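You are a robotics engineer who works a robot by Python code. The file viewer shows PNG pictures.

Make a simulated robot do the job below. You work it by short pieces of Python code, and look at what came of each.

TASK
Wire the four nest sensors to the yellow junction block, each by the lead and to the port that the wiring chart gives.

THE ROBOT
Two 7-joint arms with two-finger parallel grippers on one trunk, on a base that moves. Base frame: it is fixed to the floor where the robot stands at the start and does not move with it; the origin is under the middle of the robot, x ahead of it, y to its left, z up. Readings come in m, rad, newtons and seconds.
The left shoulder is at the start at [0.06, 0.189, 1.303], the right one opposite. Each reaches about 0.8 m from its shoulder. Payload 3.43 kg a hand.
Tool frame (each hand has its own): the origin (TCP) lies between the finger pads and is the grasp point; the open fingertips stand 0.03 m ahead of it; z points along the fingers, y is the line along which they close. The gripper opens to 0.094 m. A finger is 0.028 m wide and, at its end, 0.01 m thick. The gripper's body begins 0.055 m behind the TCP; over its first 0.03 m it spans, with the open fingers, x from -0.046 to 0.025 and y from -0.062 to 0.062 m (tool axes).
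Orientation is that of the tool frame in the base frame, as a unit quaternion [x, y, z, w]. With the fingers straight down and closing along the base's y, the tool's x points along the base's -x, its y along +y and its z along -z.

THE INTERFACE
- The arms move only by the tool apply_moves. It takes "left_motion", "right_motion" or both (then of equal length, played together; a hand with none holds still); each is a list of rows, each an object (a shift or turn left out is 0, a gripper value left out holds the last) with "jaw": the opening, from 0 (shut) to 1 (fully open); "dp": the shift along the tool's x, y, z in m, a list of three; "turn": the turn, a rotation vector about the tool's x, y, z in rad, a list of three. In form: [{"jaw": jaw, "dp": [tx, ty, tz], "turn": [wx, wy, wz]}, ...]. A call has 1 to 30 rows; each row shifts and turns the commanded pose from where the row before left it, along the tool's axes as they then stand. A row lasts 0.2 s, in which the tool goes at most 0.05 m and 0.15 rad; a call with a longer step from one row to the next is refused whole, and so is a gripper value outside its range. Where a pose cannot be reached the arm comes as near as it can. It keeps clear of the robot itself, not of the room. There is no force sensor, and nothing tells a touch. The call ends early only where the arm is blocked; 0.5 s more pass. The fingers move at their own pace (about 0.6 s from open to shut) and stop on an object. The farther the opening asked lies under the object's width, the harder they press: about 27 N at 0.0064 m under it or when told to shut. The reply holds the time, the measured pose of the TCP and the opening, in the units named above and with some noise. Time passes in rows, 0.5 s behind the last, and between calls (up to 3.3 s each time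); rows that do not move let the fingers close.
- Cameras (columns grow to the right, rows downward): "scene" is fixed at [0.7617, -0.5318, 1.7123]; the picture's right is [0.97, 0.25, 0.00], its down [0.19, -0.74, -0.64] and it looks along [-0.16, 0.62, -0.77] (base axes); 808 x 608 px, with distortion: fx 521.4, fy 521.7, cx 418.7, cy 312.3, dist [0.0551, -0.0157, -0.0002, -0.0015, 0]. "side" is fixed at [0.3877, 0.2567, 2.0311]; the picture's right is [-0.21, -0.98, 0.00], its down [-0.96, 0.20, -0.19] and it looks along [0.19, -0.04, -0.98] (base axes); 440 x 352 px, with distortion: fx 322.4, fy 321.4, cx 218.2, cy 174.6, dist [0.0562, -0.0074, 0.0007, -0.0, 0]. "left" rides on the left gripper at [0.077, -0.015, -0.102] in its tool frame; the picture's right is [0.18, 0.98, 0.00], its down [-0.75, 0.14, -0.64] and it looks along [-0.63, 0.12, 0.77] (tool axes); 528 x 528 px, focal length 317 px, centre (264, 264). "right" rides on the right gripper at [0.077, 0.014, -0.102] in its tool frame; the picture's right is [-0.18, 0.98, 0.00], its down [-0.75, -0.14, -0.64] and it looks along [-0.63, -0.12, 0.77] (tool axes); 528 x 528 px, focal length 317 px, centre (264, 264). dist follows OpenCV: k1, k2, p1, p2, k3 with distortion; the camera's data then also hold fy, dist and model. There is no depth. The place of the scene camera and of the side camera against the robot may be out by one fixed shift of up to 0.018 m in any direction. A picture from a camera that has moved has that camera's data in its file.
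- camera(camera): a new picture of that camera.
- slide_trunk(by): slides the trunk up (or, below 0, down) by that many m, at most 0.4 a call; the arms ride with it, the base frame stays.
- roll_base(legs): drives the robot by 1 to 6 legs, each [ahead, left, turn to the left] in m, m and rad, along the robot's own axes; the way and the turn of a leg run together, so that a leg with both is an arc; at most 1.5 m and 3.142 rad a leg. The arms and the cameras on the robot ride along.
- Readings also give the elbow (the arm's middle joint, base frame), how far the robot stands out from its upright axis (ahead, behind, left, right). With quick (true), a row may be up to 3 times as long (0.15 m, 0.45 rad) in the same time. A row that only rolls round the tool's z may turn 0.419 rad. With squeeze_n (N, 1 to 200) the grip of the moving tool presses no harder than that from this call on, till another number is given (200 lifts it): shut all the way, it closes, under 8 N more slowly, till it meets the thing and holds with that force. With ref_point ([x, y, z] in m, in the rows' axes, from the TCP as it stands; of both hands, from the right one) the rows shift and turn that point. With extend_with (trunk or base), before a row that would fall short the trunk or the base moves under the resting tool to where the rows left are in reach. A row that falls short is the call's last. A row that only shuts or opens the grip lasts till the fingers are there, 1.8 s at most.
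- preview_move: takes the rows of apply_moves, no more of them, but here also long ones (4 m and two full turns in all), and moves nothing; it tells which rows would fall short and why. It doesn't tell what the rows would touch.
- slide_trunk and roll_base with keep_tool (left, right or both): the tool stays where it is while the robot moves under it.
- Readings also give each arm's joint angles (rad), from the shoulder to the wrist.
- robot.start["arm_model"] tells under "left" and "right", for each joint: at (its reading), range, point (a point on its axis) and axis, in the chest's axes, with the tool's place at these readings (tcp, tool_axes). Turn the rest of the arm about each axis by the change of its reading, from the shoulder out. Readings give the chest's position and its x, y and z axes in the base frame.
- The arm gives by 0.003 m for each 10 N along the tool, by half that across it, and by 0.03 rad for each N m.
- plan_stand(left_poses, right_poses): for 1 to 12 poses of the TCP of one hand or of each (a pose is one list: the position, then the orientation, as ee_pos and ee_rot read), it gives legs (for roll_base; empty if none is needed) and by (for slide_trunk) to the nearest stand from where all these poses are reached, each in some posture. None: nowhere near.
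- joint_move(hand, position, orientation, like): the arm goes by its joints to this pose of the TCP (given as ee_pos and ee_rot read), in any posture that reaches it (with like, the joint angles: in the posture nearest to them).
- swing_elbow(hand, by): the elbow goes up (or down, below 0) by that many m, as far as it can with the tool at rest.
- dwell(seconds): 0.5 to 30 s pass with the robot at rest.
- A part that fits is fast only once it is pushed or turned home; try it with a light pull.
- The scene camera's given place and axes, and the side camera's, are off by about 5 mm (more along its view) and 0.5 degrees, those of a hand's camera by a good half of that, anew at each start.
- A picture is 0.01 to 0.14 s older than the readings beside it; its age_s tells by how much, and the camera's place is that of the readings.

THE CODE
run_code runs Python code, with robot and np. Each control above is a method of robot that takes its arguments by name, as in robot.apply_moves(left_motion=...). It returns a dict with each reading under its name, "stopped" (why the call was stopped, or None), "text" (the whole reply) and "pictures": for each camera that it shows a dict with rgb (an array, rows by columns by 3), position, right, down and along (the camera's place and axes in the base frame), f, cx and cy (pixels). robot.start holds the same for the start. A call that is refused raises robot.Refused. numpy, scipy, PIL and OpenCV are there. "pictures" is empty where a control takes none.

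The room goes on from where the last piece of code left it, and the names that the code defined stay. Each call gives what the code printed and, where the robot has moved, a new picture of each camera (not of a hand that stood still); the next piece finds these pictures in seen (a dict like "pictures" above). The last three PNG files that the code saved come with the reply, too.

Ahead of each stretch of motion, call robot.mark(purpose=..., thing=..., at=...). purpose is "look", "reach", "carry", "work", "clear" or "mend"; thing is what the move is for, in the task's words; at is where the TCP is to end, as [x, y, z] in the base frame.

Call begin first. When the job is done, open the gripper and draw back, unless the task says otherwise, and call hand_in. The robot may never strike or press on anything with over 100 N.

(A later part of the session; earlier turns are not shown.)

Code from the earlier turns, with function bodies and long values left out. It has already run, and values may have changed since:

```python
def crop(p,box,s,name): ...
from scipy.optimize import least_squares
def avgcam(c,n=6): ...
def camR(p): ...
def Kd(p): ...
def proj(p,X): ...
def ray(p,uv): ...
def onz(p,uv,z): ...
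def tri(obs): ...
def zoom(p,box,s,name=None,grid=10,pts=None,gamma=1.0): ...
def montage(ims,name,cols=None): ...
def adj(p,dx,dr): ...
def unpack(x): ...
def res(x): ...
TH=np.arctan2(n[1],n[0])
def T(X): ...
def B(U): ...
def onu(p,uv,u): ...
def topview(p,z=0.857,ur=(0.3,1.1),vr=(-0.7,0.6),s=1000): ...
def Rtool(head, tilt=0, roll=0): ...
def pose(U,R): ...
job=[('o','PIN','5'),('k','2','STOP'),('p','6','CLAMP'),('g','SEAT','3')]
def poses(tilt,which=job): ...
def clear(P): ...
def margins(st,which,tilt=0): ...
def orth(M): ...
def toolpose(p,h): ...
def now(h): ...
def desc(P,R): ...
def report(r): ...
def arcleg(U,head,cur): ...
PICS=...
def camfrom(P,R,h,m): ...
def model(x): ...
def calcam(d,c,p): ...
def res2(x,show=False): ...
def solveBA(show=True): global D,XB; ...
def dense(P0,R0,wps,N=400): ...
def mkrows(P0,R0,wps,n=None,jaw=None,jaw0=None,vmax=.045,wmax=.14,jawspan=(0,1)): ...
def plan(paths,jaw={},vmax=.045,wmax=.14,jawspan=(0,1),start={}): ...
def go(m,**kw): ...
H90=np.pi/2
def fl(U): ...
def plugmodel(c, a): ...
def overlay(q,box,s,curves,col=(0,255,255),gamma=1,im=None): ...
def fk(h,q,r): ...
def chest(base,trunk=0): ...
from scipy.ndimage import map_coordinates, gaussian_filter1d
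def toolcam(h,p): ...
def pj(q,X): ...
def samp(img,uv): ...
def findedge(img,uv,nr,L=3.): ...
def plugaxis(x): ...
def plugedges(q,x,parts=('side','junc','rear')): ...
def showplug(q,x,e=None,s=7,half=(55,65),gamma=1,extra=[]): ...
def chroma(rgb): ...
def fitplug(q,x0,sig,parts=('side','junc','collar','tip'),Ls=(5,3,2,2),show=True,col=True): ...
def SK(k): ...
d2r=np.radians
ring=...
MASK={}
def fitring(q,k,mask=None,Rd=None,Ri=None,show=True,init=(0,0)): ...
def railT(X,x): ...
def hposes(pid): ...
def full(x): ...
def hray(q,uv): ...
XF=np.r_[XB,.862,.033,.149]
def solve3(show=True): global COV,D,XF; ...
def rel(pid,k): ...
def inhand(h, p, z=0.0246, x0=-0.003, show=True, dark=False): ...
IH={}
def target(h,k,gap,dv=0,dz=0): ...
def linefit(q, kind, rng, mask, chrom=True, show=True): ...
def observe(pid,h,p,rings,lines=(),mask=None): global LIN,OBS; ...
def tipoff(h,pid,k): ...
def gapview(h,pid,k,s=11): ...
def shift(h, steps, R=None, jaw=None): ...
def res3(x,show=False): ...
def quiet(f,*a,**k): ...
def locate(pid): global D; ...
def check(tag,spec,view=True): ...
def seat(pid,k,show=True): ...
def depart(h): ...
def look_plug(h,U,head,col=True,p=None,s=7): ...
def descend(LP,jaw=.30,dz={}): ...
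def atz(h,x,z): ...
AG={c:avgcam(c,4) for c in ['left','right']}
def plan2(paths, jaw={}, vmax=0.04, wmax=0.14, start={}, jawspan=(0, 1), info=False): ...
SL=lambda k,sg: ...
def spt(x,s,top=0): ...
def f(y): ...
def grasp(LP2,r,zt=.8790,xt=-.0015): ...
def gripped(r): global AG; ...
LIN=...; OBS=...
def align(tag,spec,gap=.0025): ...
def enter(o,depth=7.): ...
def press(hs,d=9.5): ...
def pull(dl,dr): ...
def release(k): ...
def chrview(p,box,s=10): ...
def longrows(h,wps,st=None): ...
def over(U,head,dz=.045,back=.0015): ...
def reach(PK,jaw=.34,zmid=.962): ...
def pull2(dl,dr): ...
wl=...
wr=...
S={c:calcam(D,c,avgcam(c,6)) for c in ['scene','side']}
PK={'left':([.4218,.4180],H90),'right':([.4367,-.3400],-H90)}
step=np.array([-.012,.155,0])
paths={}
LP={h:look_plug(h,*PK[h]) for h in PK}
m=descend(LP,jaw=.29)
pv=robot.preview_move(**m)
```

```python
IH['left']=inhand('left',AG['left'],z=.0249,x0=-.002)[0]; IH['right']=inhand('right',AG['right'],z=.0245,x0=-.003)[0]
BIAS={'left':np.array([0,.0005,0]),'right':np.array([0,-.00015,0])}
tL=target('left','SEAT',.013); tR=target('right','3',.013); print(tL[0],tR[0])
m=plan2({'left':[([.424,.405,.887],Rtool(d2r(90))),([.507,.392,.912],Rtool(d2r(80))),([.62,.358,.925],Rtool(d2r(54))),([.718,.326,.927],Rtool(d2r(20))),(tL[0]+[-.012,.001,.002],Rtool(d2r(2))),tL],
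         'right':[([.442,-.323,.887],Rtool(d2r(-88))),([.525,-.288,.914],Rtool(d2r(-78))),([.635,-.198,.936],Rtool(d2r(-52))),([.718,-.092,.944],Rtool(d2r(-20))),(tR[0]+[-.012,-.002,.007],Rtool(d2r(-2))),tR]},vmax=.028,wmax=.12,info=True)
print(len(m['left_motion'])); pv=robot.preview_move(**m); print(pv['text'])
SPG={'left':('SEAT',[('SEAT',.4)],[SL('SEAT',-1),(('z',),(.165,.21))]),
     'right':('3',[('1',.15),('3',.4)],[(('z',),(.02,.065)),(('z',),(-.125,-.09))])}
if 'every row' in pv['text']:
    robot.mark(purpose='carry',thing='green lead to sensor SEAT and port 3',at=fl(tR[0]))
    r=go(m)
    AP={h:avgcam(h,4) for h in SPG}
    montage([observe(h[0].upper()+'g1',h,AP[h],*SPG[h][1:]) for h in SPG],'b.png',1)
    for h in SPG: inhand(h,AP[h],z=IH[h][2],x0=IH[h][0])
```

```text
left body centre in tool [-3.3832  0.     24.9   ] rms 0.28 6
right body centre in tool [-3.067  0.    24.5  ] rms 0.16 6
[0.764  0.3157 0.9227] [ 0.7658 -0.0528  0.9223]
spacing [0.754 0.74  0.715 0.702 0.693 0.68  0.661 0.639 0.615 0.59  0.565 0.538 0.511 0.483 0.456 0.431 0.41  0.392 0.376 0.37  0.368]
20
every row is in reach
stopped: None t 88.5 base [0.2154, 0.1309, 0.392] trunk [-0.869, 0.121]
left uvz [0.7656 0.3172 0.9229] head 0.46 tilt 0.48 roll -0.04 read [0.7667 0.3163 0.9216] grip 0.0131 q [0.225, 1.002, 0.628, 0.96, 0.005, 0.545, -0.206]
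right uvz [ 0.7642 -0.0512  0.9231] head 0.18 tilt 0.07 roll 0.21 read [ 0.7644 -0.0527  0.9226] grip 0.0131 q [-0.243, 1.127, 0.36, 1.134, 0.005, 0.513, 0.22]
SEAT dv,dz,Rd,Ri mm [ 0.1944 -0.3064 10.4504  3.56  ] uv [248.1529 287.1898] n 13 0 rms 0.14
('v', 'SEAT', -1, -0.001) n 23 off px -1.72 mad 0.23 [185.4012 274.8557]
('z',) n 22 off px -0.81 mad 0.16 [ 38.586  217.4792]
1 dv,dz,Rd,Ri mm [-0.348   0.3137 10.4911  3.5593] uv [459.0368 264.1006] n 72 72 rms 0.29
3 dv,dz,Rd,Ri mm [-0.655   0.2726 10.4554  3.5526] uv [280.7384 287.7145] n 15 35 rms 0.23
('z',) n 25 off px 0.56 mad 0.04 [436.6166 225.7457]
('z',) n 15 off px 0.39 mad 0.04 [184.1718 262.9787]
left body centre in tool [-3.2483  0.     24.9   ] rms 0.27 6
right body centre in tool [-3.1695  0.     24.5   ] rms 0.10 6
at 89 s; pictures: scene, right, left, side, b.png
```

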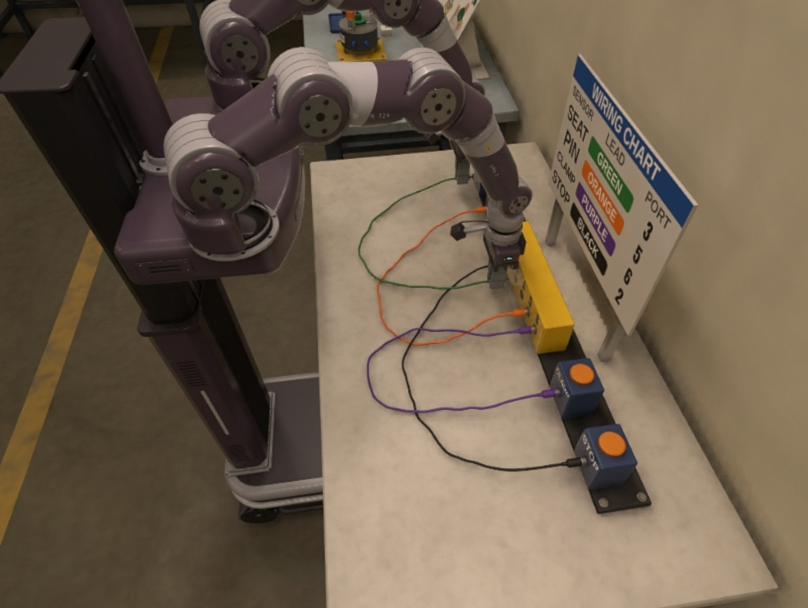

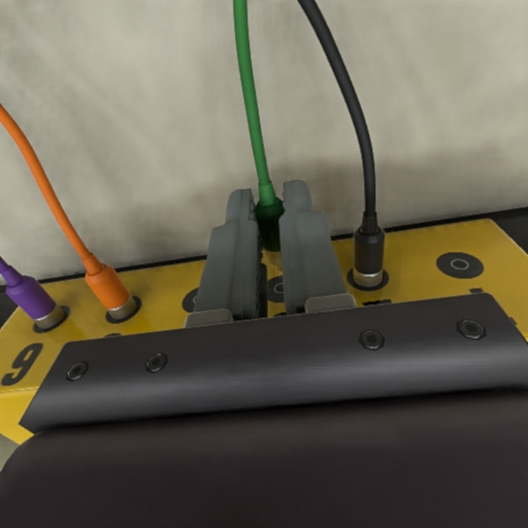

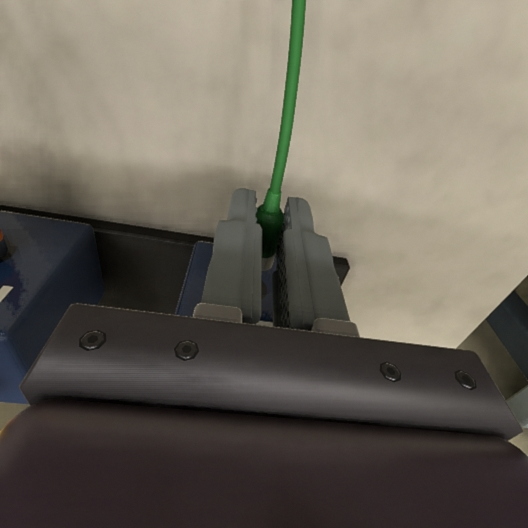

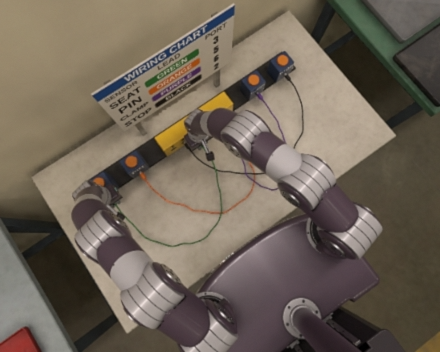

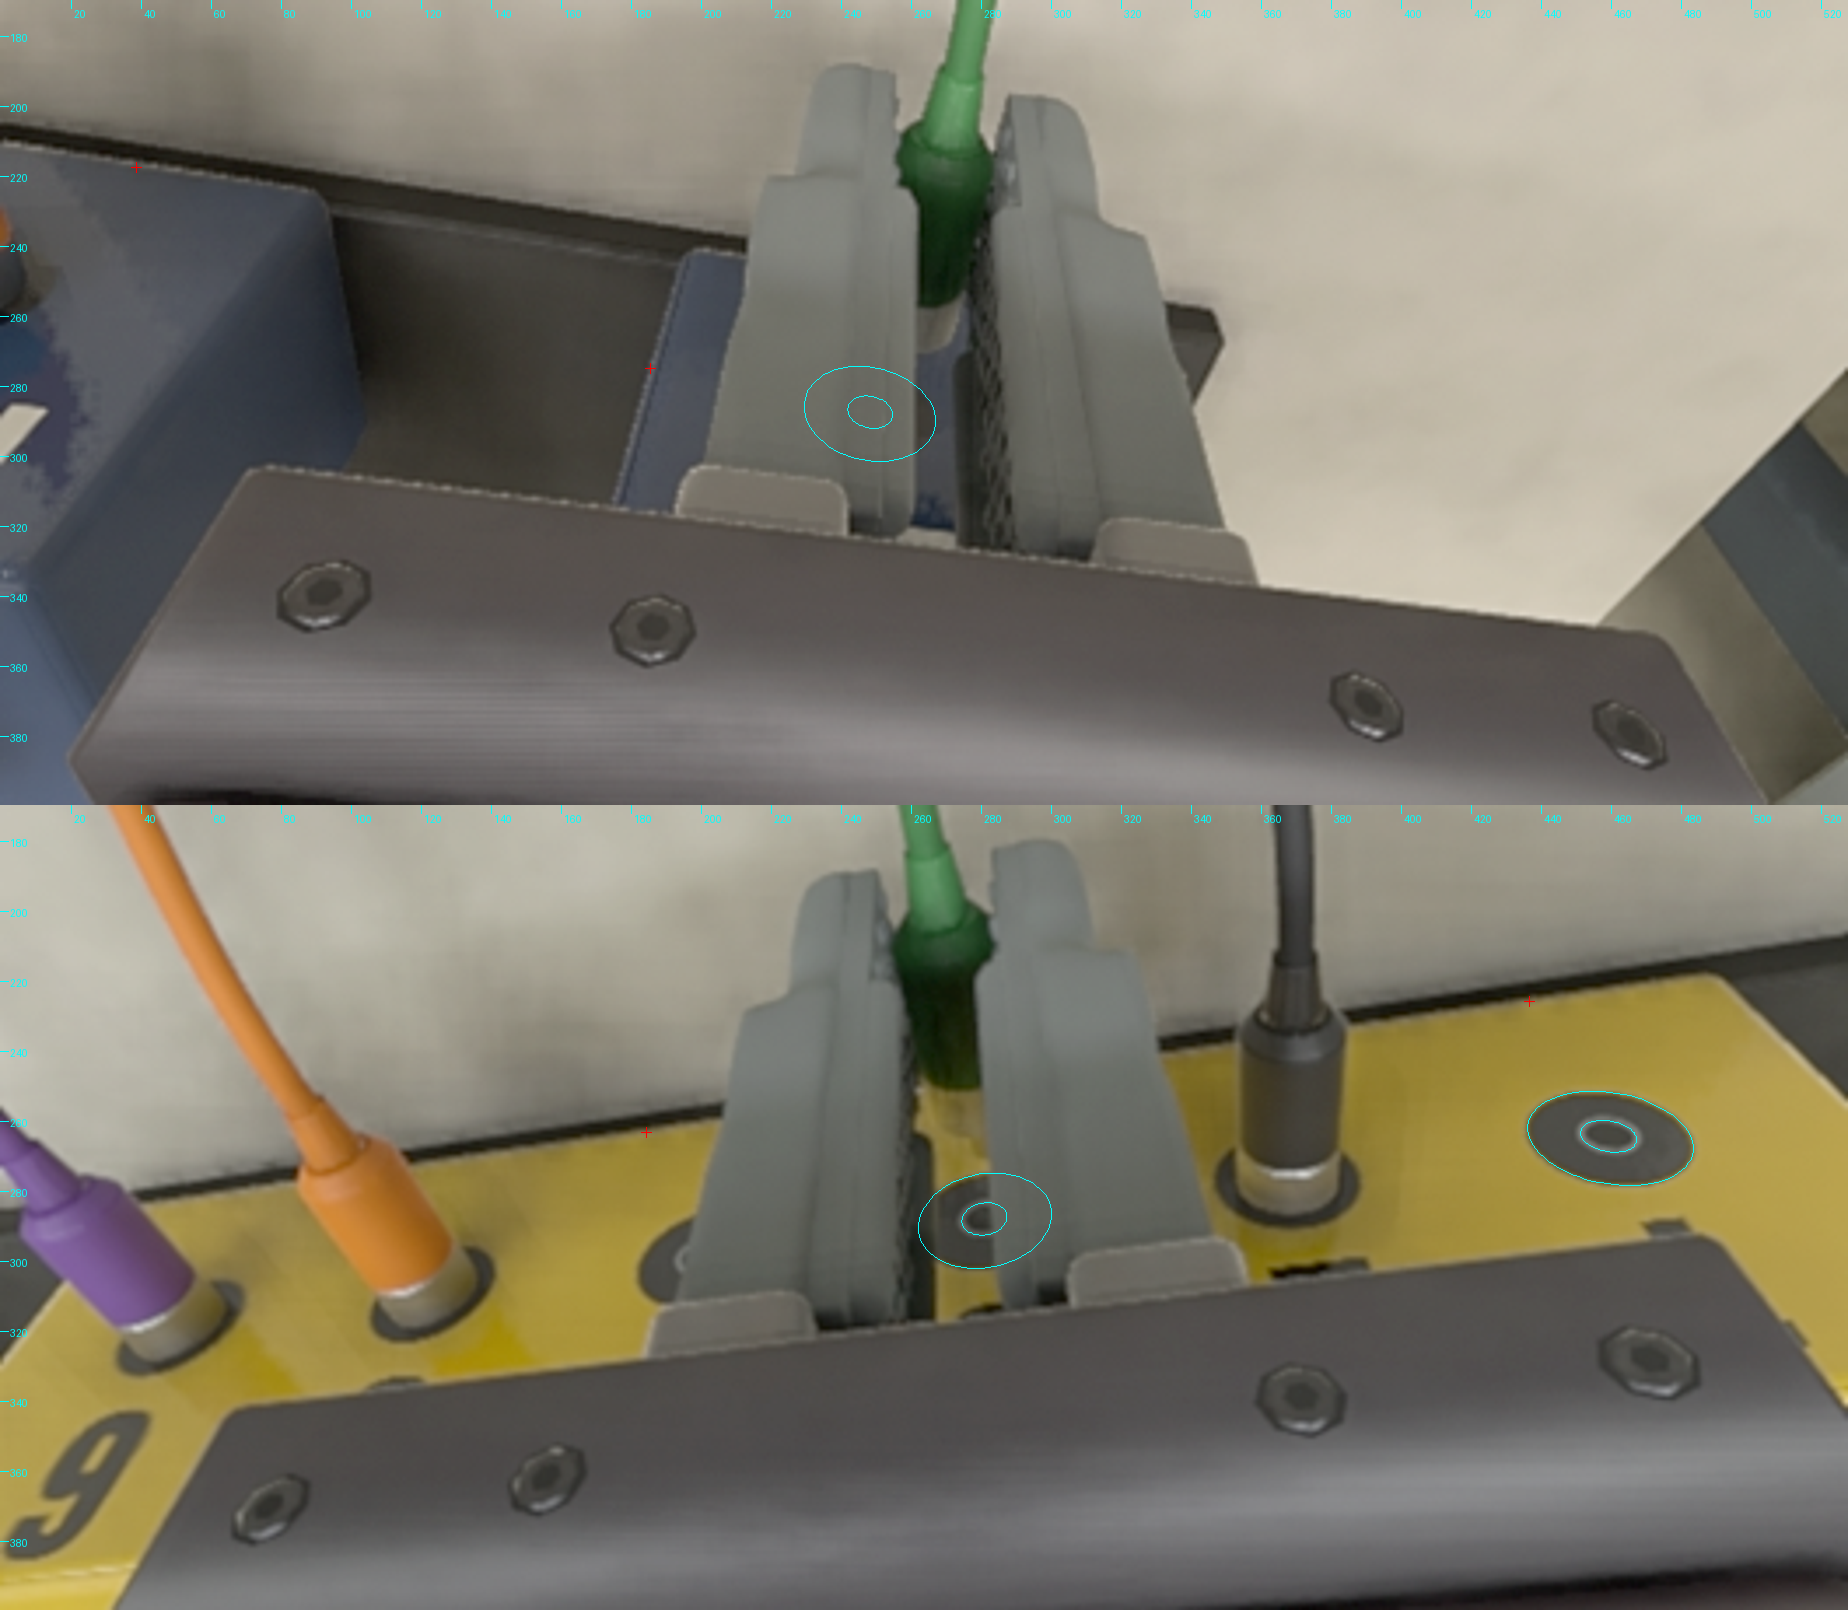

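```python
o=check('g1',SPG)
print(o)
```

```text
Lg1 shift [ 0.1367  0.021  -0.0419] cost 1.4 10
left body centre in tool [-3.2391  0.     24.9   ] rms 0.28 6
left socket SEAT minus tip, mm (u,v,z): [11.1696 -1.634  -0.4201] | uvz [0.7658 0.3171 0.9229] head 0.42 tilt 0.47 roll -0.01
Rg1 shift [ 0.1345  0.6776 -0.6309] cost 1.4 12
right body centre in tool [-3.18  0.   24.5 ] rms 0.09 6
right socket 3 minus tip, mm (u,v,z): [14.06   -2.3281 -0.2128] | uvz [ 0.7646 -0.0506  0.9225] head 0.20 tilt 0.09 roll 0.19
{'left': array([ 0.0112, -0.0016, -0.0004]), 'right': array([ 0.0141, -0.0023, -0.0002])}
at 89 s; pictures: a.png
```

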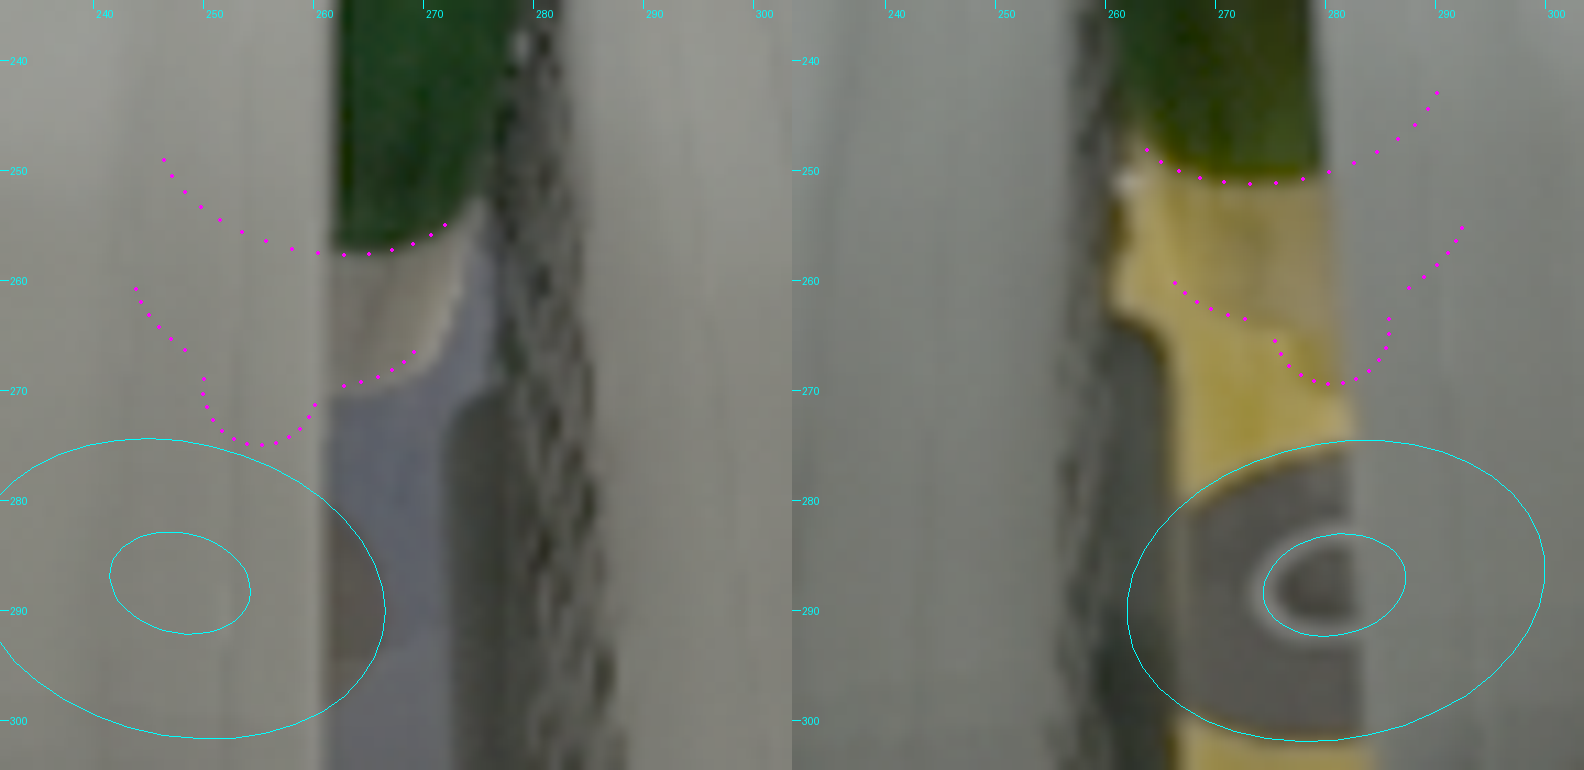

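```python
from PIL import Image
pl=robot.camera(camera='left')['pictures']['left']; pr=robot.camera(camera='right')['pictures']['right']
im=np.hstack([pl['rgb'],pr['rgb']])
Image.fromarray(im).resize((1900,950),Image.BICUBIC).save('a.png')
```

```text
at 89 s; pictures: a.png
```

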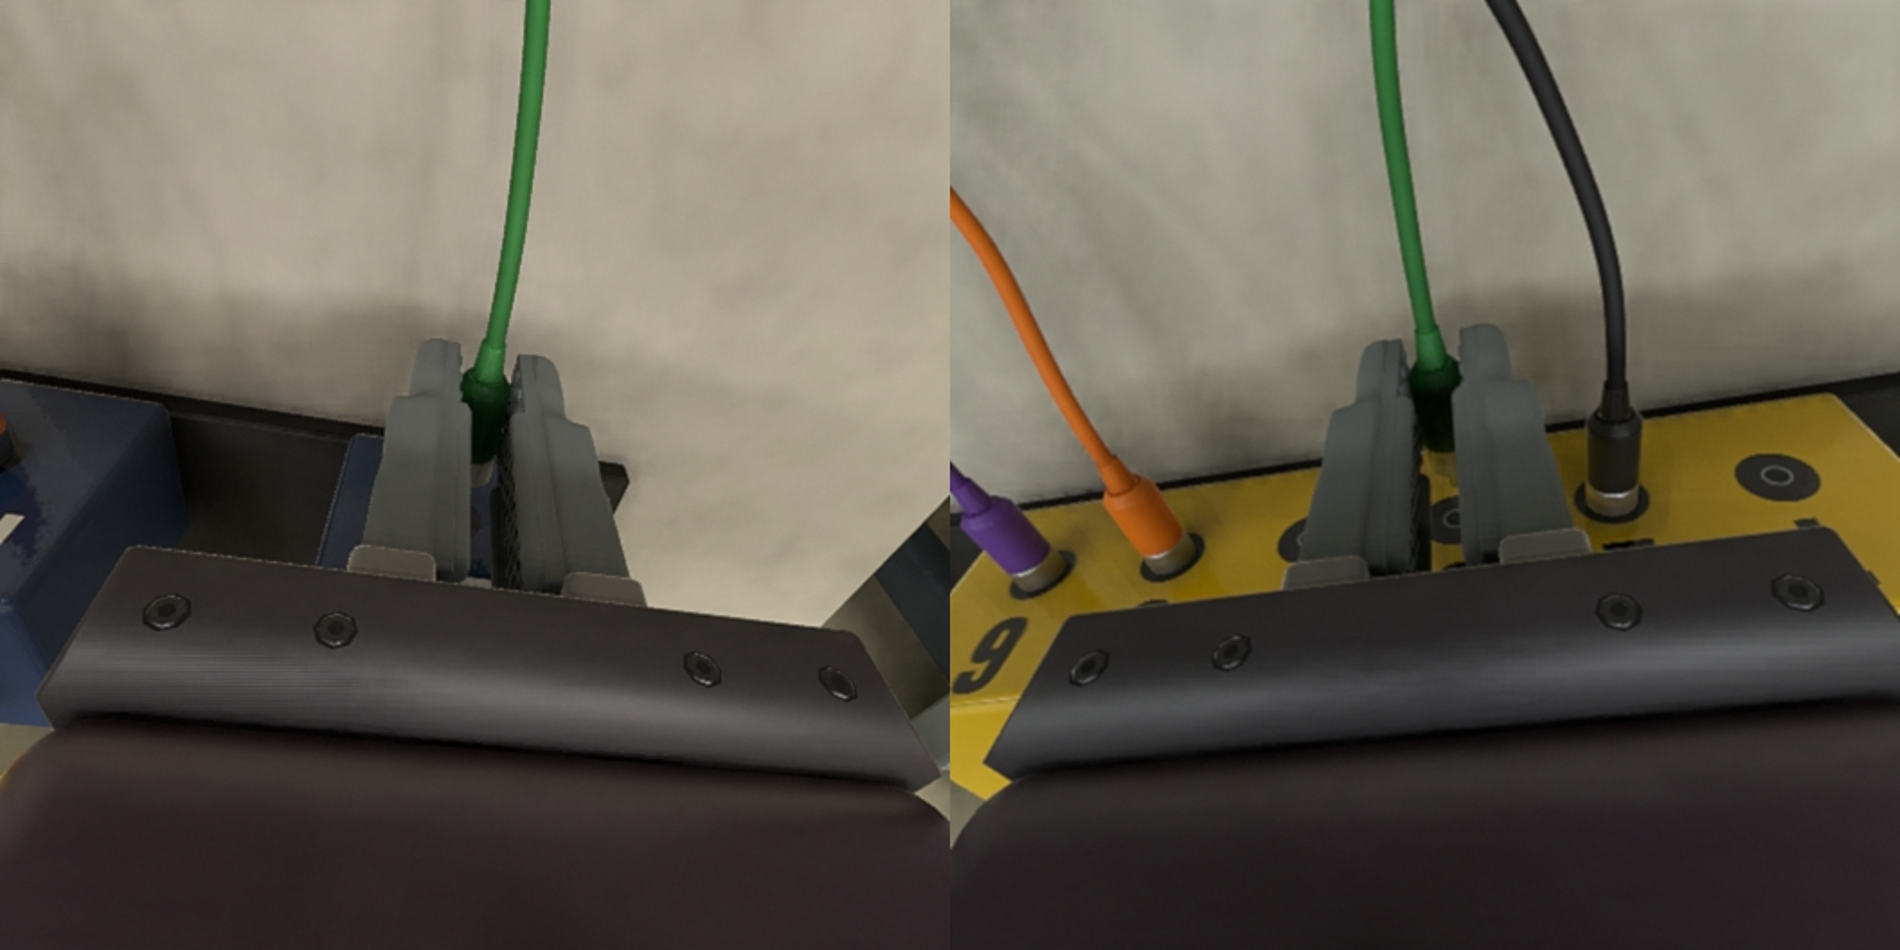

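```python
print([o for o in OBS if o[0]=='Lg1']); print([l for l in LIN if l[0]=='Lg1'])
p=avgcam('left',5)
im1=observe('Lg1','left',p,SPG['left'][1],SPG['left'][2]); locate('Lg1'); tipoff('left','Lg1','SEAT')
q=dict(D['cam']['Lg1']); q['rgb']=p['rgb']
# contrast-stretched sliver
box=(240,262,290,312)
c=p['rgb'][box[1]:box[3],box[0]:box[2]].astype(float)
c=np.clip((c-25)/(70-25),0,1)*255
q2=dict(q); full=p['rgb'].astype(float); q2['rgb']=(np.clip((full-15)/(65-15),0,1)*255).astype(np.uint8)
im2=overlay(q2,box,16,[ring('SEAT',.01045),ring('SEAT',.00356)],gamma=1)
im1.save('a.png'); im2.save('b.png')
```

```text
[('Lg1', 'sSEAT', (np.float64(248.17183215065978), np.float64(287.23478280441543)), 0.4)]
[('Lg1', (np.float64(185.479360961281), np.float64(274.9185736077502)), ('v', 'SEAT', -1, -0.001), 0.0004), ('Lg1', (np.float64(38.59953781347584), np.float64(217.36600484341835)), ('z',), 0.0004)]
SEAT dv,dz,Rd,Ri mm [ 0.208  -0.2851 10.4504  3.56  ] uv [248.1758 287.2204] n 13 0 rms 0.10
('v', 'SEAT', -1, -0.001) n 23 off px -1.59 mad 0.17 [185.543  274.9201]
('z',) n 22 off px -0.77 mad 0.13 [ 38.5967 217.4658]
Lg1 shift [ 0.103  -0.0007 -0.0157] cost 1.5 10
left socket SEAT minus tip, mm (u,v,z): [11.2097 -1.6262 -0.4456] | uvz [0.7657 0.3171 0.9229] head 0.41 tilt 0.47 roll -0.00
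at 89 s; pictures: a.png, b.png
```

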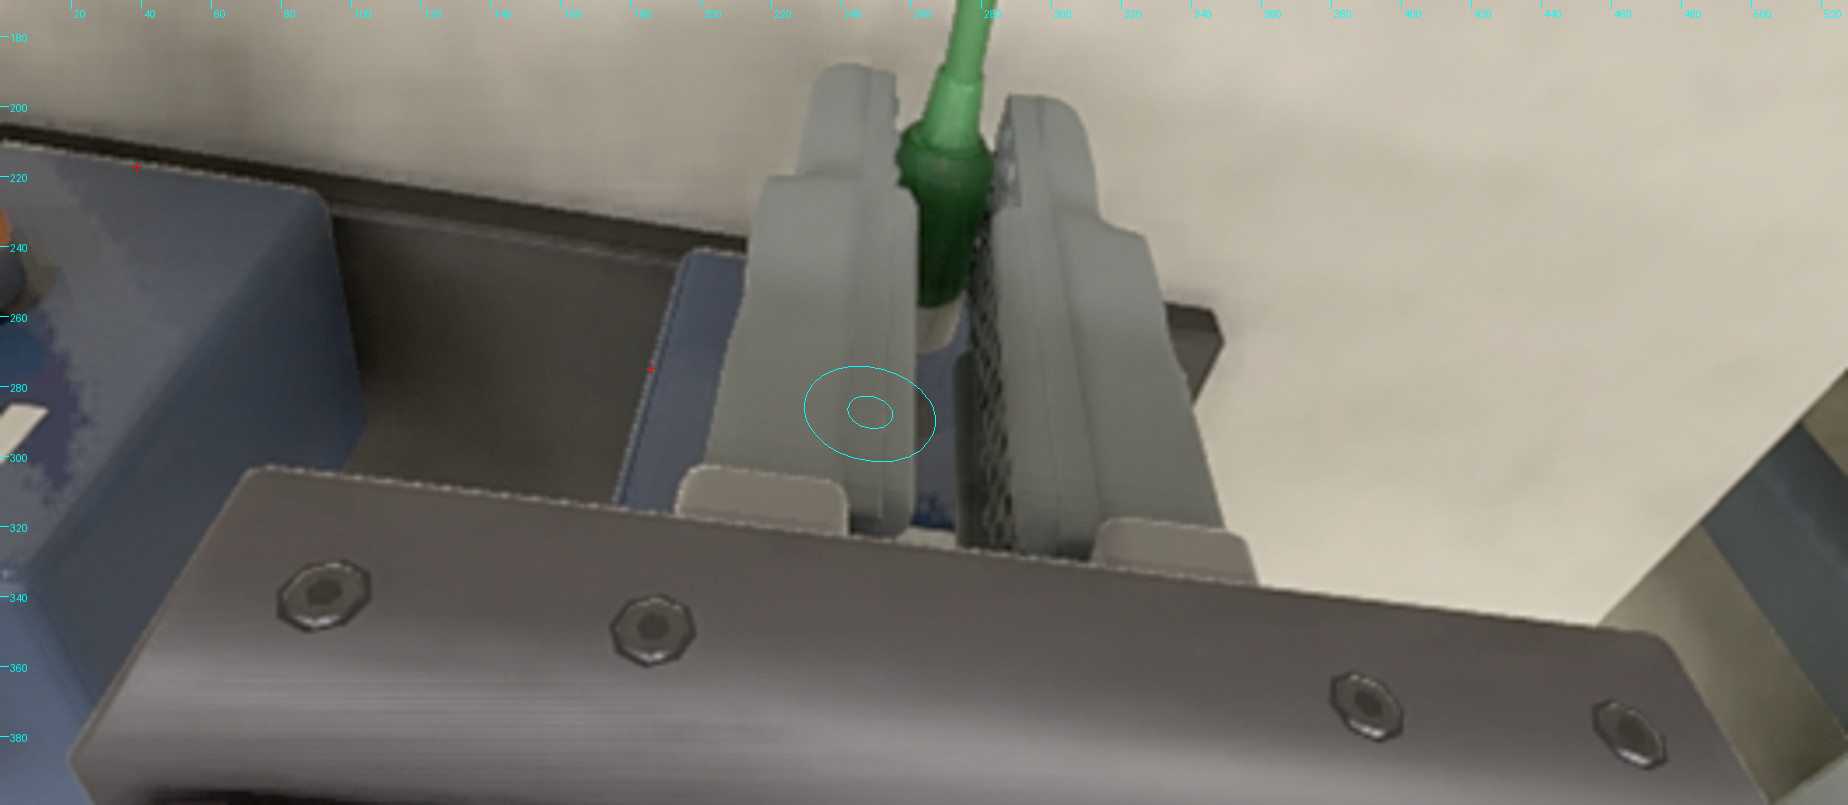

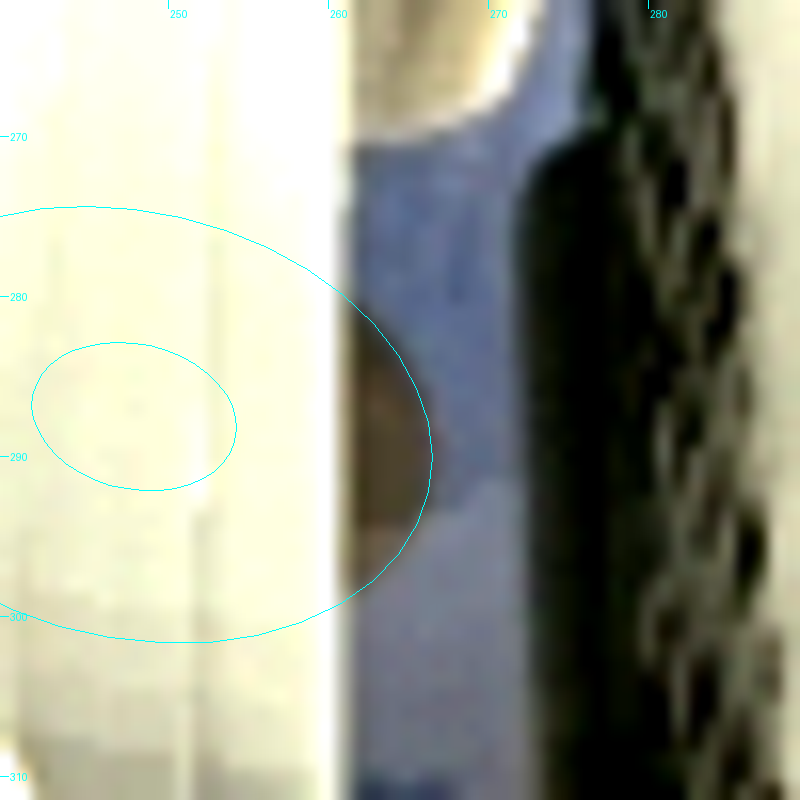

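```python
m=align('g1',SPG)
for k,v in m.items(): print(k,[np.round(np.array(r['dp'])*1000,2).tolist() for r in v])
r=go(m)
o=check('g2',SPG)
```

```text
left_motion [[-1.4, -0.82, 0.09], [-3.61, -1.18, 0.12], [-2.83, -0.02, 0.0], [-1.06, -0.0, -0.0]]
right_motion [[-1.83, -0.85, 0.07], [-4.71, -1.23, 0.1], [-3.68, -0.03, 0.0], [-1.38, -0.01, -0.0]]
stopped: None t 89.6 base [0.2154, 0.1309, 0.392] trunk [-0.872, 0.118]
left uvz [0.7748 0.3152 0.9206] head -0.14 tilt -0.27 roll -0.21 read [0.7743 0.3155 0.9229] grip 0.0131 q [0.216, 1.044, 0.593, 0.918, 0.0, 0.588, -0.201]
right uvz [ 0.7788 -0.0546  0.9235] head 0.27 tilt 0.01 roll 0.20 read [ 0.7777 -0.0521  0.9234] grip 0.0132 q [-0.23, 1.175, 0.325, 1.075, 0.007, 0.564, 0.204]
Lg2 shift [-1.1485  0.9545 -1.237 ] cost 16.8 10
left body centre in tool [-3.2607  0.     24.9   ] rms 0.30 6
left socket SEAT minus tip, mm (u,v,z): [ 3.1371 -0.6403  3.5299] | uvz [0.7741 0.3165 0.9193] head -0.00 tilt -0.24 roll -0.29
Rg2 shift [-1.7763  0.846  -1.0151] cost 3.1 12
right body centre in tool [-3.3496  0.     24.5   ] rms 0.11 6
right socket 3 minus tip, mm (u,v,z): [ 0.9929  0.1683 -0.1094] | uvz [ 0.7775 -0.0531  0.9224] head 0.29 tilt 0.01 roll 0.19
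at 90 s; pictures: scene, right, left, side, a.png
```

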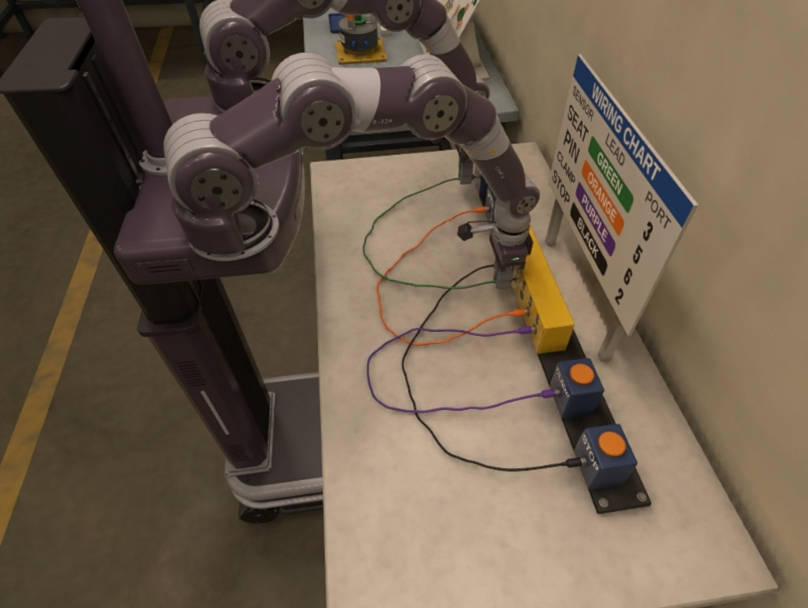

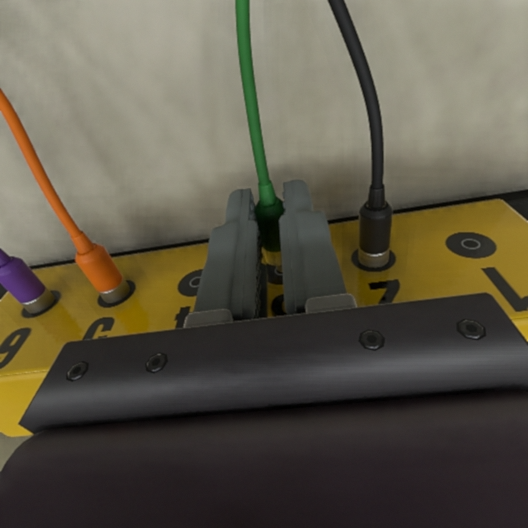

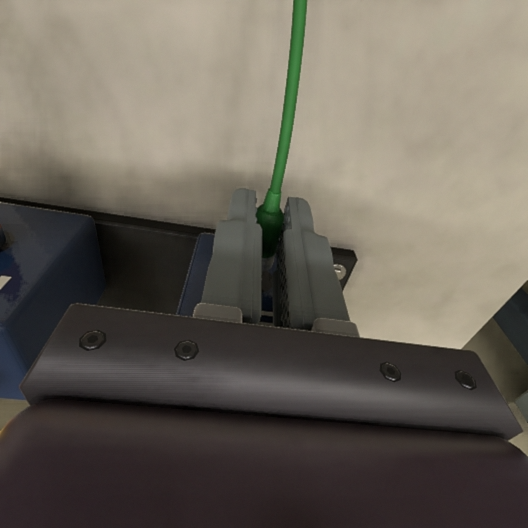

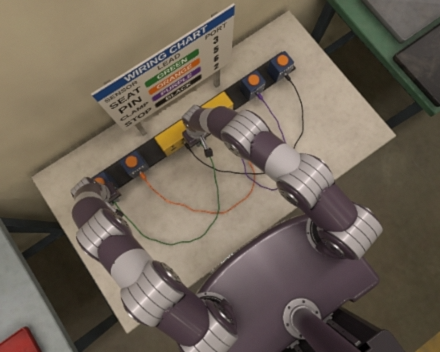

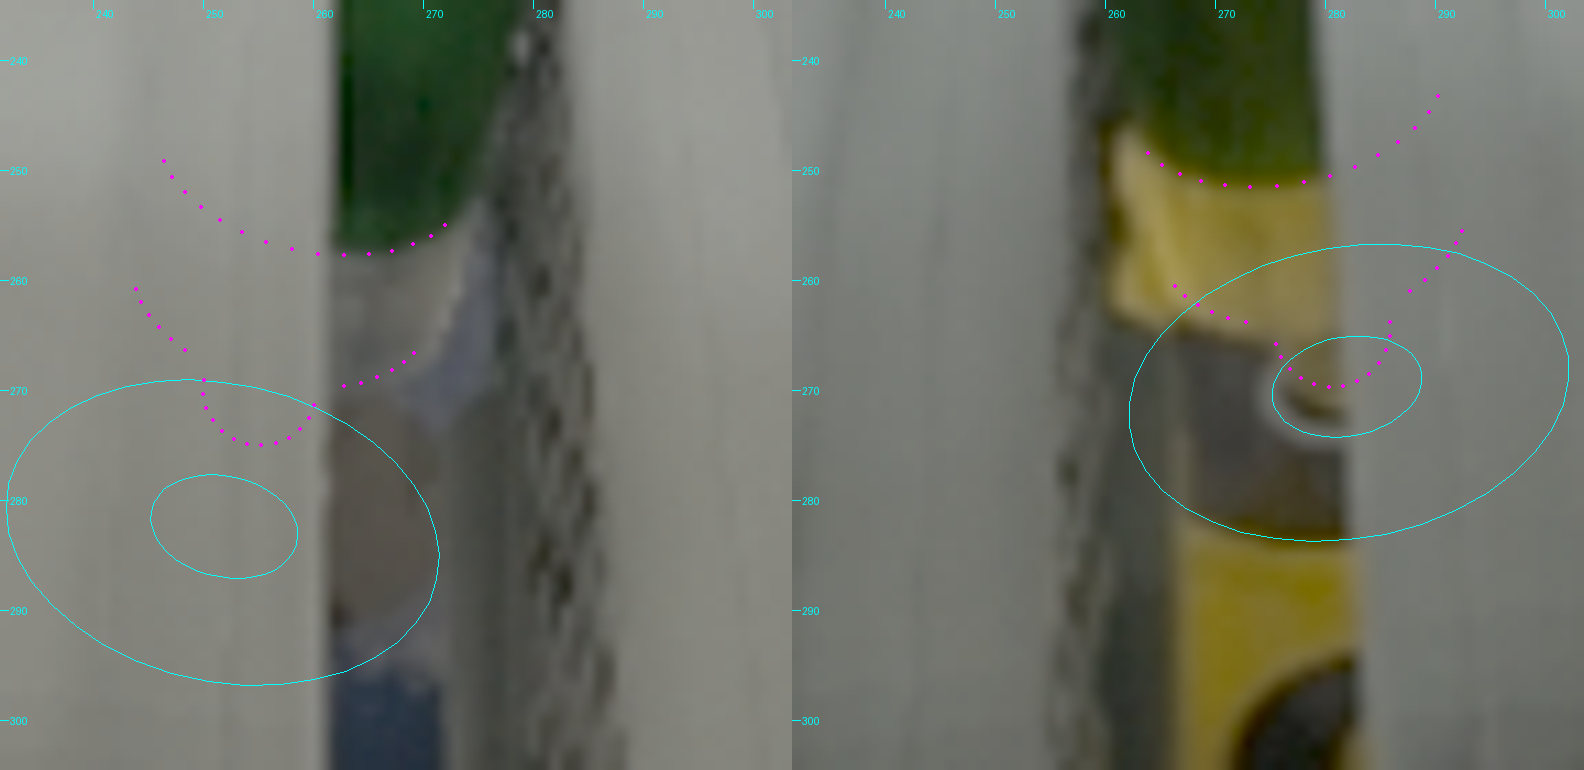

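```python
p=avgcam('left',6)
im1=observe('Lg2','left',p,SPG['left'][1],SPG['left'][2]); locate('Lg2'); tipoff('left','Lg2','SEAT')
q=dict(D['cam']['Lg2']); full=p['rgb'].astype(float); q['rgb']=(np.clip((full-15)/(65-15),0,1)*255).astype(np.uint8)
im2=overlay(q,(240,252,290,302),16,[ring('SEAT',.01045),ring('SEAT',.00356)],gamma=1)
im1.save('a.png'); im2.save('b.png')
```

```text
SEAT dv,dz,Rd,Ri mm [-1.0868  2.6079 10.4508  3.56  ] uv [252.6099 283.2648] n 11 0 rms 0.33
('v', 'SEAT', -1, -0.001) n 24 off px -0.10 mad 0.19 [187.3081 272.7842]
('z',) n 20 off px 3.42 mad 0.13 [ 36.7128 208.6   ]
Lg2 shift [-0.5177  0.7903 -1.3099] cost 12.5 10
left socket SEAT minus tip, mm (u,v,z): [ 2.6245 -0.2354  3.603 ] | uvz [0.7746 0.3161 0.9193] head -0.01 tilt -0.24 roll -0.28
at 90 s; pictures: a.png, b.png
```

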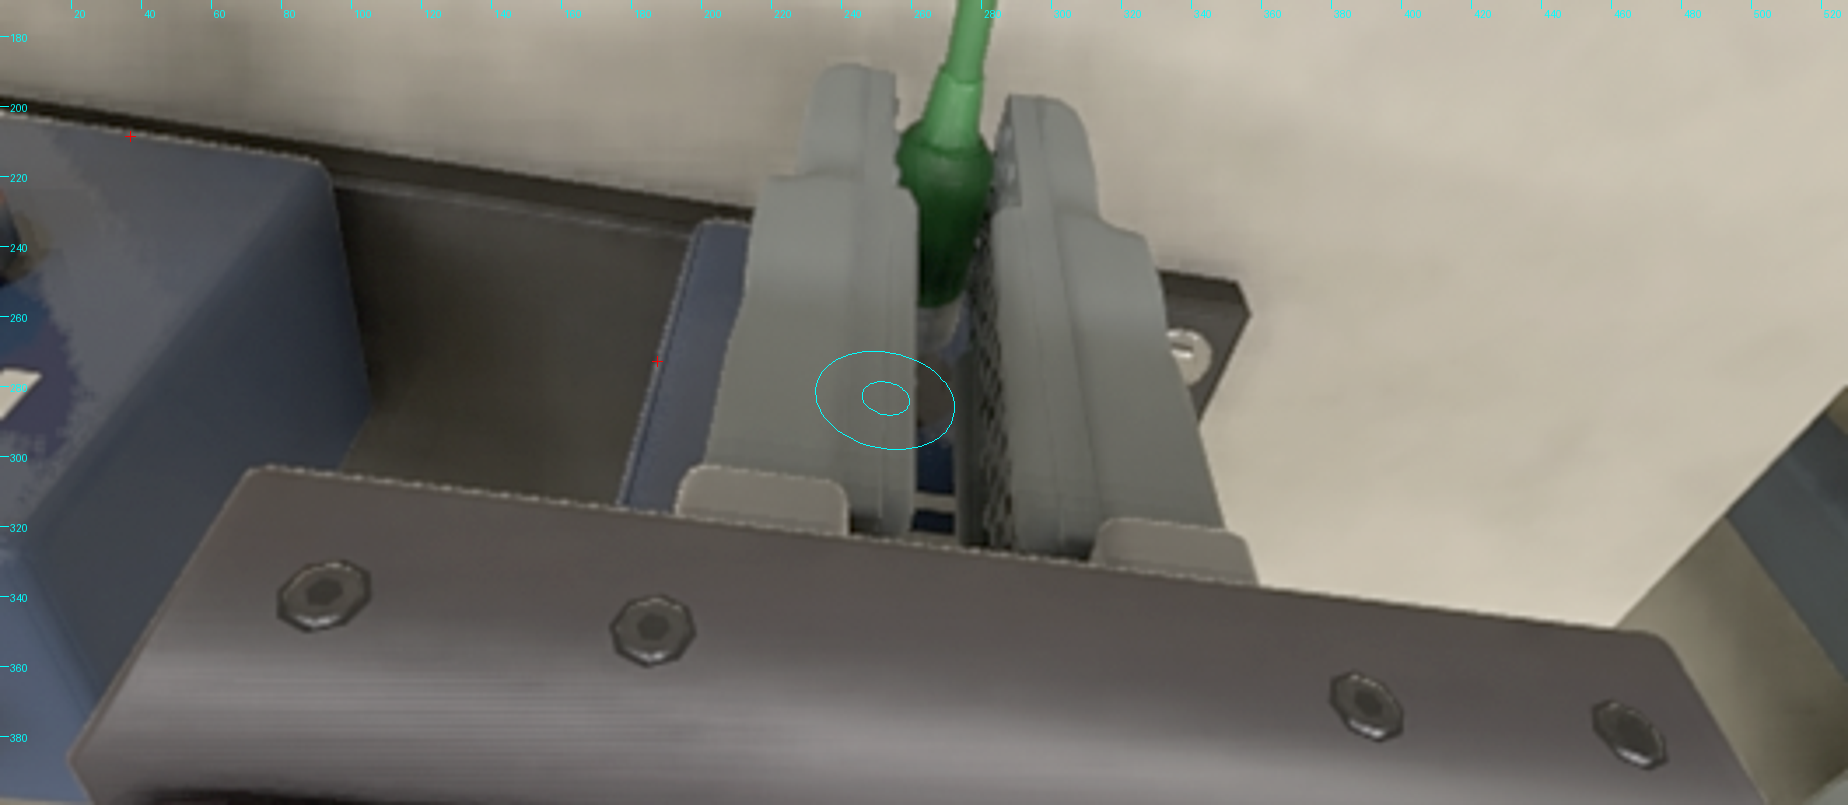

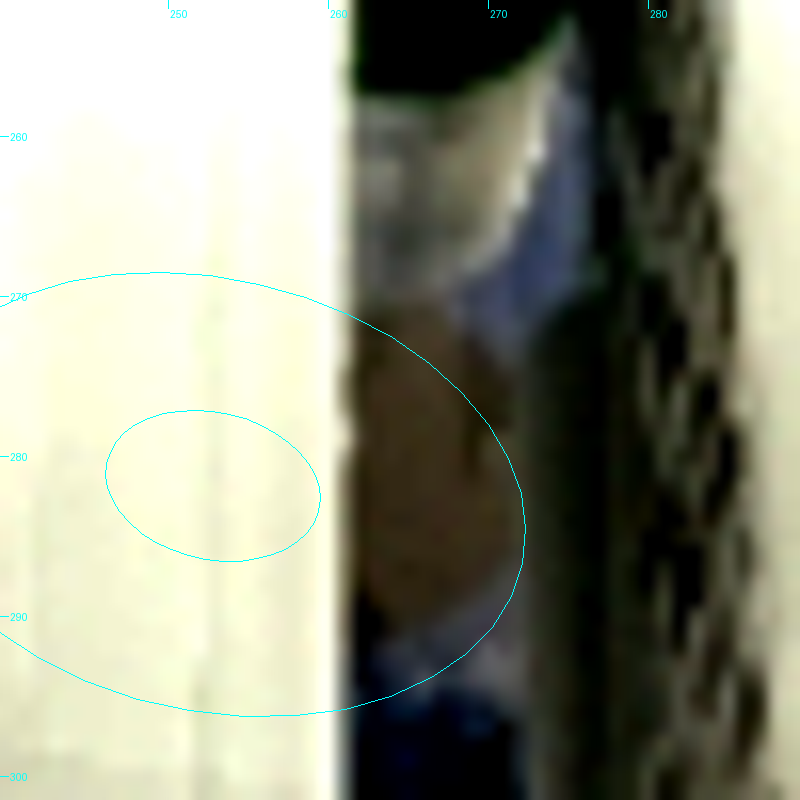

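```python
def chroma(p):
    f=p['rgb'].astype(float)+4; c=np.log(f[...,2]/f[...,0]); return c
def seatring(p,pid,init,show=True,ymin=271.5):
    global OBS,LIN
    q=calcam(D,'left',p); c=gaussian_filter1d(gaussian_filter1d(chroma(p),.6,axis=0),.6,axis=1)[...,None]*100
    c0=SK('SEAT'); th=np.linspace(0,2*np.pi,180,endpoint=False); dirs=np.c_[0*th,np.cos(th),np.sin(th)]
    circ=lambda x:pj(q,B(c0+[0,x[0],x[1]]+.01045*dirs))
    x=np.array(init,float)
    for L in (4,3,2):
        uo=circ(x); t_=np.roll(uo,-1,0)-np.roll(uo,1,0); t_/=np.linalg.norm(t_,axis=1)[:,None]; no=np.c_[t_[:,1],-t_[:,0]]
        e,g,ok=findedge(c,uo,no,L); w=ok*(e[:,0]>263)*(e[:,0]<270)*(e[:,1]>ymin)
        s=least_squares(lambda y:np.r_[((circ(y)-e)*no).sum(1)*w/.3,y/.01],x,x_scale=.001,loss='cauchy'); x=s.x
    uv=pj(q,B(c0+[0,x[0],x[1]]))[0]; print('ring dv,dz',x*1000,'uv',uv,'n',w.sum())
    return uv,x,e[w>0]
uv,x,e=seatring(p,'Lg2',(-.001,0))
q0=calcam(D,'left',p)
for kind,rng in SPG['left'][2]: linefit(q0,kind,rng,MASK['left'])
OBS=[o_ for o_ in OBS if o_[0]!='Lg2']+[('Lg2','sSEAT',tuple(uv),.5)]
locate('Lg2'); oL=tipoff('left','Lg2','SEAT')
q=dict(D['cam']['Lg2']); c=chroma(p); q['rgb']=np.repeat((np.clip((c+.3)/.7,0,1)*255).astype(np.uint8)[...,None],3,2)
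im2=overlay(q,(240,252,290,302),16,[ring('SEAT',.01045),ring('SEAT',.00356)],gamma=1)
montage([im2,gapview('left','Lg2','SEAT')],'a.png')
for i in range(4):
    P,R=now('left'); print(desc(P,R))
```

```text
ring dv,dz [-0.6745 -1.4699] uv [253.599  278.1094] n 21
Traceback (most recent call last):
  File "code75", line 17, in <module>
    for kind,rng in SPG['left'][2]: linefit(q0,kind,rng,MASK['left'])
                                    ~~~~~~~^^^^^^^^^^^^^^^^^^^^^^^^^^
  File "code28", line 18, in linefit
    img=chroma(q['rgb']) if chrom else q['rgb'].astype(float)
        ~~~~~~^^^^^^^^^^
  File "code75", line 2, in chroma
    f=p['rgb'].astype(float)+4; c=np.log(f[...,2]/f[...,0]); return c
      ~^^^^^^^
IndexError: only integers, slices (`:`), ellipsis (`...`), numpy.newaxis (`None`) and integer or boolean arrays are valid indices
at 90 s; pictures: none, as the robot has not moved
```

```python
def chroma(rgb):
    f=rgb.astype(float); return np.stack([(f[...,0]-f[...,1]),(f[...,0]+f[...,1])/2-f[...,2]],-1)
def blue_red(p):
    f=p['rgb'].astype(float)+4; return np.log(f[...,2]/f[...,0])
def seatring(p,init,ymin=271.5):
    q=calcam(D,'left',p); c=gaussian_filter1d(gaussian_filter1d(blue_red(p),.6,axis=0),.6,axis=1)[...,None]*100
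    c0=SK('SEAT'); th=np.linspace(0,2*np.pi,180,endpoint=False); dirs=np.c_[0*th,np.cos(th),np.sin(th)]
    circ=lambda x:pj(q,B(c0+[0,x[0],x[1]]+.01045*dirs))
    x=np.array(init,float)
    for L in (4,3,2):
        uo=circ(x); t_=np.roll(uo,-1,0)-np.roll(uo,1,0); t_/=np.linalg.norm(t_,axis=1)[:,None]; no=np.c_[t_[:,1],-t_[:,0]]
        e,g,ok=findedge(c,uo,no,L); w=ok*(e[:,0]>263)*(e[:,0]<270)*(e[:,1]>ymin)
        s=least_squares(lambda y:np.r_[((circ(y)-e)*no).sum(1)*w/.3,y/.01],x,x_scale=.001,loss='cauchy'); x=s.x
    uv=pj(q,B(c0+[0,x[0],x[1]]))[0]; print('ring dv,dz',x*1000,'uv',uv,'n',w.sum())
    return uv,x,e[w>0]
uv,x,e=seatring(p,(-.001,-.001))
q0=calcam(D,'left',p)
for kind,rng in SPG['left'][2]: linefit(q0,kind,rng,MASK['left'])
OBS=[o_ for o_ in OBS if o_[0]!='Lg2']+[('Lg2','sSEAT',tuple(uv),.5)]
locate('Lg2'); oL=tipoff('left','Lg2','SEAT')
q=dict(D['cam']['Lg2']); c=blue_red(p); q['rgb']=np.repeat((np.clip((c+.3)/.7,0,1)*255).astype(np.uint8)[...,None],3,2)
im2=overlay(q,(240,252,290,302),15,[ring('SEAT',.01045),ring('SEAT',.00356)],gamma=1)
montage([im2,gapview('left','Lg2','SEAT')],'a.png')
for i in range(4):
    P,R=now('left'); print(desc(P,R))
```

```text
ring dv,dz [-0.6745 -1.4701] uv [253.5991 278.1092] n 21
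('v', 'SEAT', -1, -0.001) n 25 off px -2.33 mad 0.17 [187.7699 270.7946]
('z',) n 21 off px 0.74 mad 0.09 [ 39.1488 208.9496]
Lg2 shift [0.0531 0.8437 0.6292] cost 1.6 10
left socket SEAT minus tip, mm (u,v,z): [ 2.0935 -0.0075  1.6807] | uvz [0.7751 0.316  0.9212] head -0.18 tilt -0.27 roll -0.18
uvz [0.7748 0.3152 0.9206] head -0.14 tilt -0.27 roll -0.21
uvz [0.7748 0.3152 0.9206] head -0.14 tilt -0.27 roll -0.21
uvz [0.7748 0.3152 0.9206] head -0.14 tilt -0.27 roll -0.21
uvz [0.7748 0.3152 0.9206] head -0.14 tilt -0.27 roll -0.21
at 90 s; pictures: a.png
```

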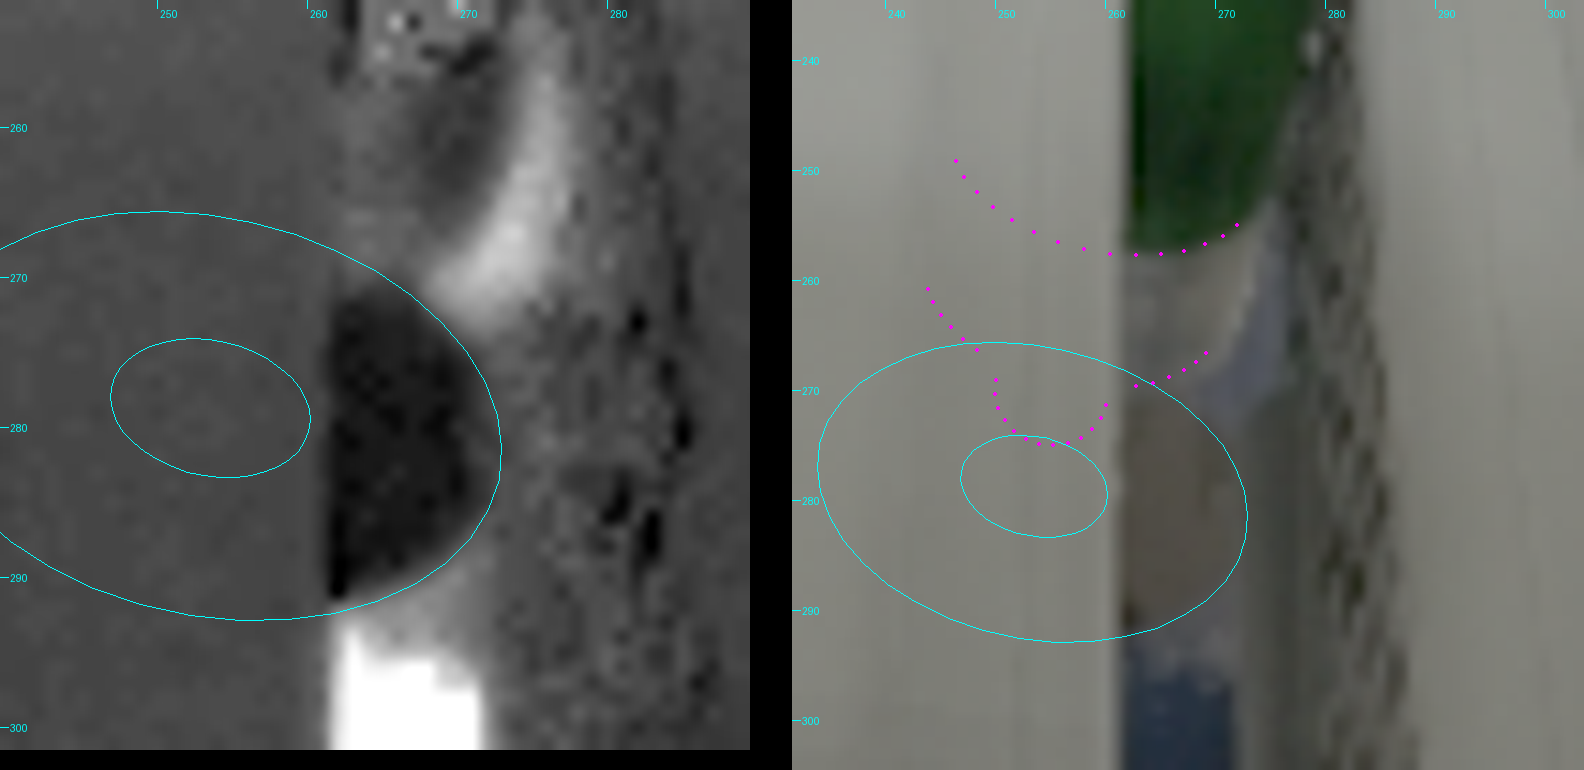

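```python
import cv2
from scipy.ndimage import gaussian_filter
print(D['zr'],D['hw'],XF[27:34])
pA=PICS['Lg1'][1]; pB=PICS['Lg2'][1]
Image.fromarray(np.hstack([(255*(x['rgb']/255.)**.6).astype(np.uint8) for x in (pA,pB)])).resize((1900,950),Image.BICUBIC).save('a.png')
```

```text
0.8635457403770658 0.034780619748971175 [ 0.8107  0.0041  0.8978 -0.0757  0.0461  0.2607  0.3915]
at 90 s; pictures: a.png
```

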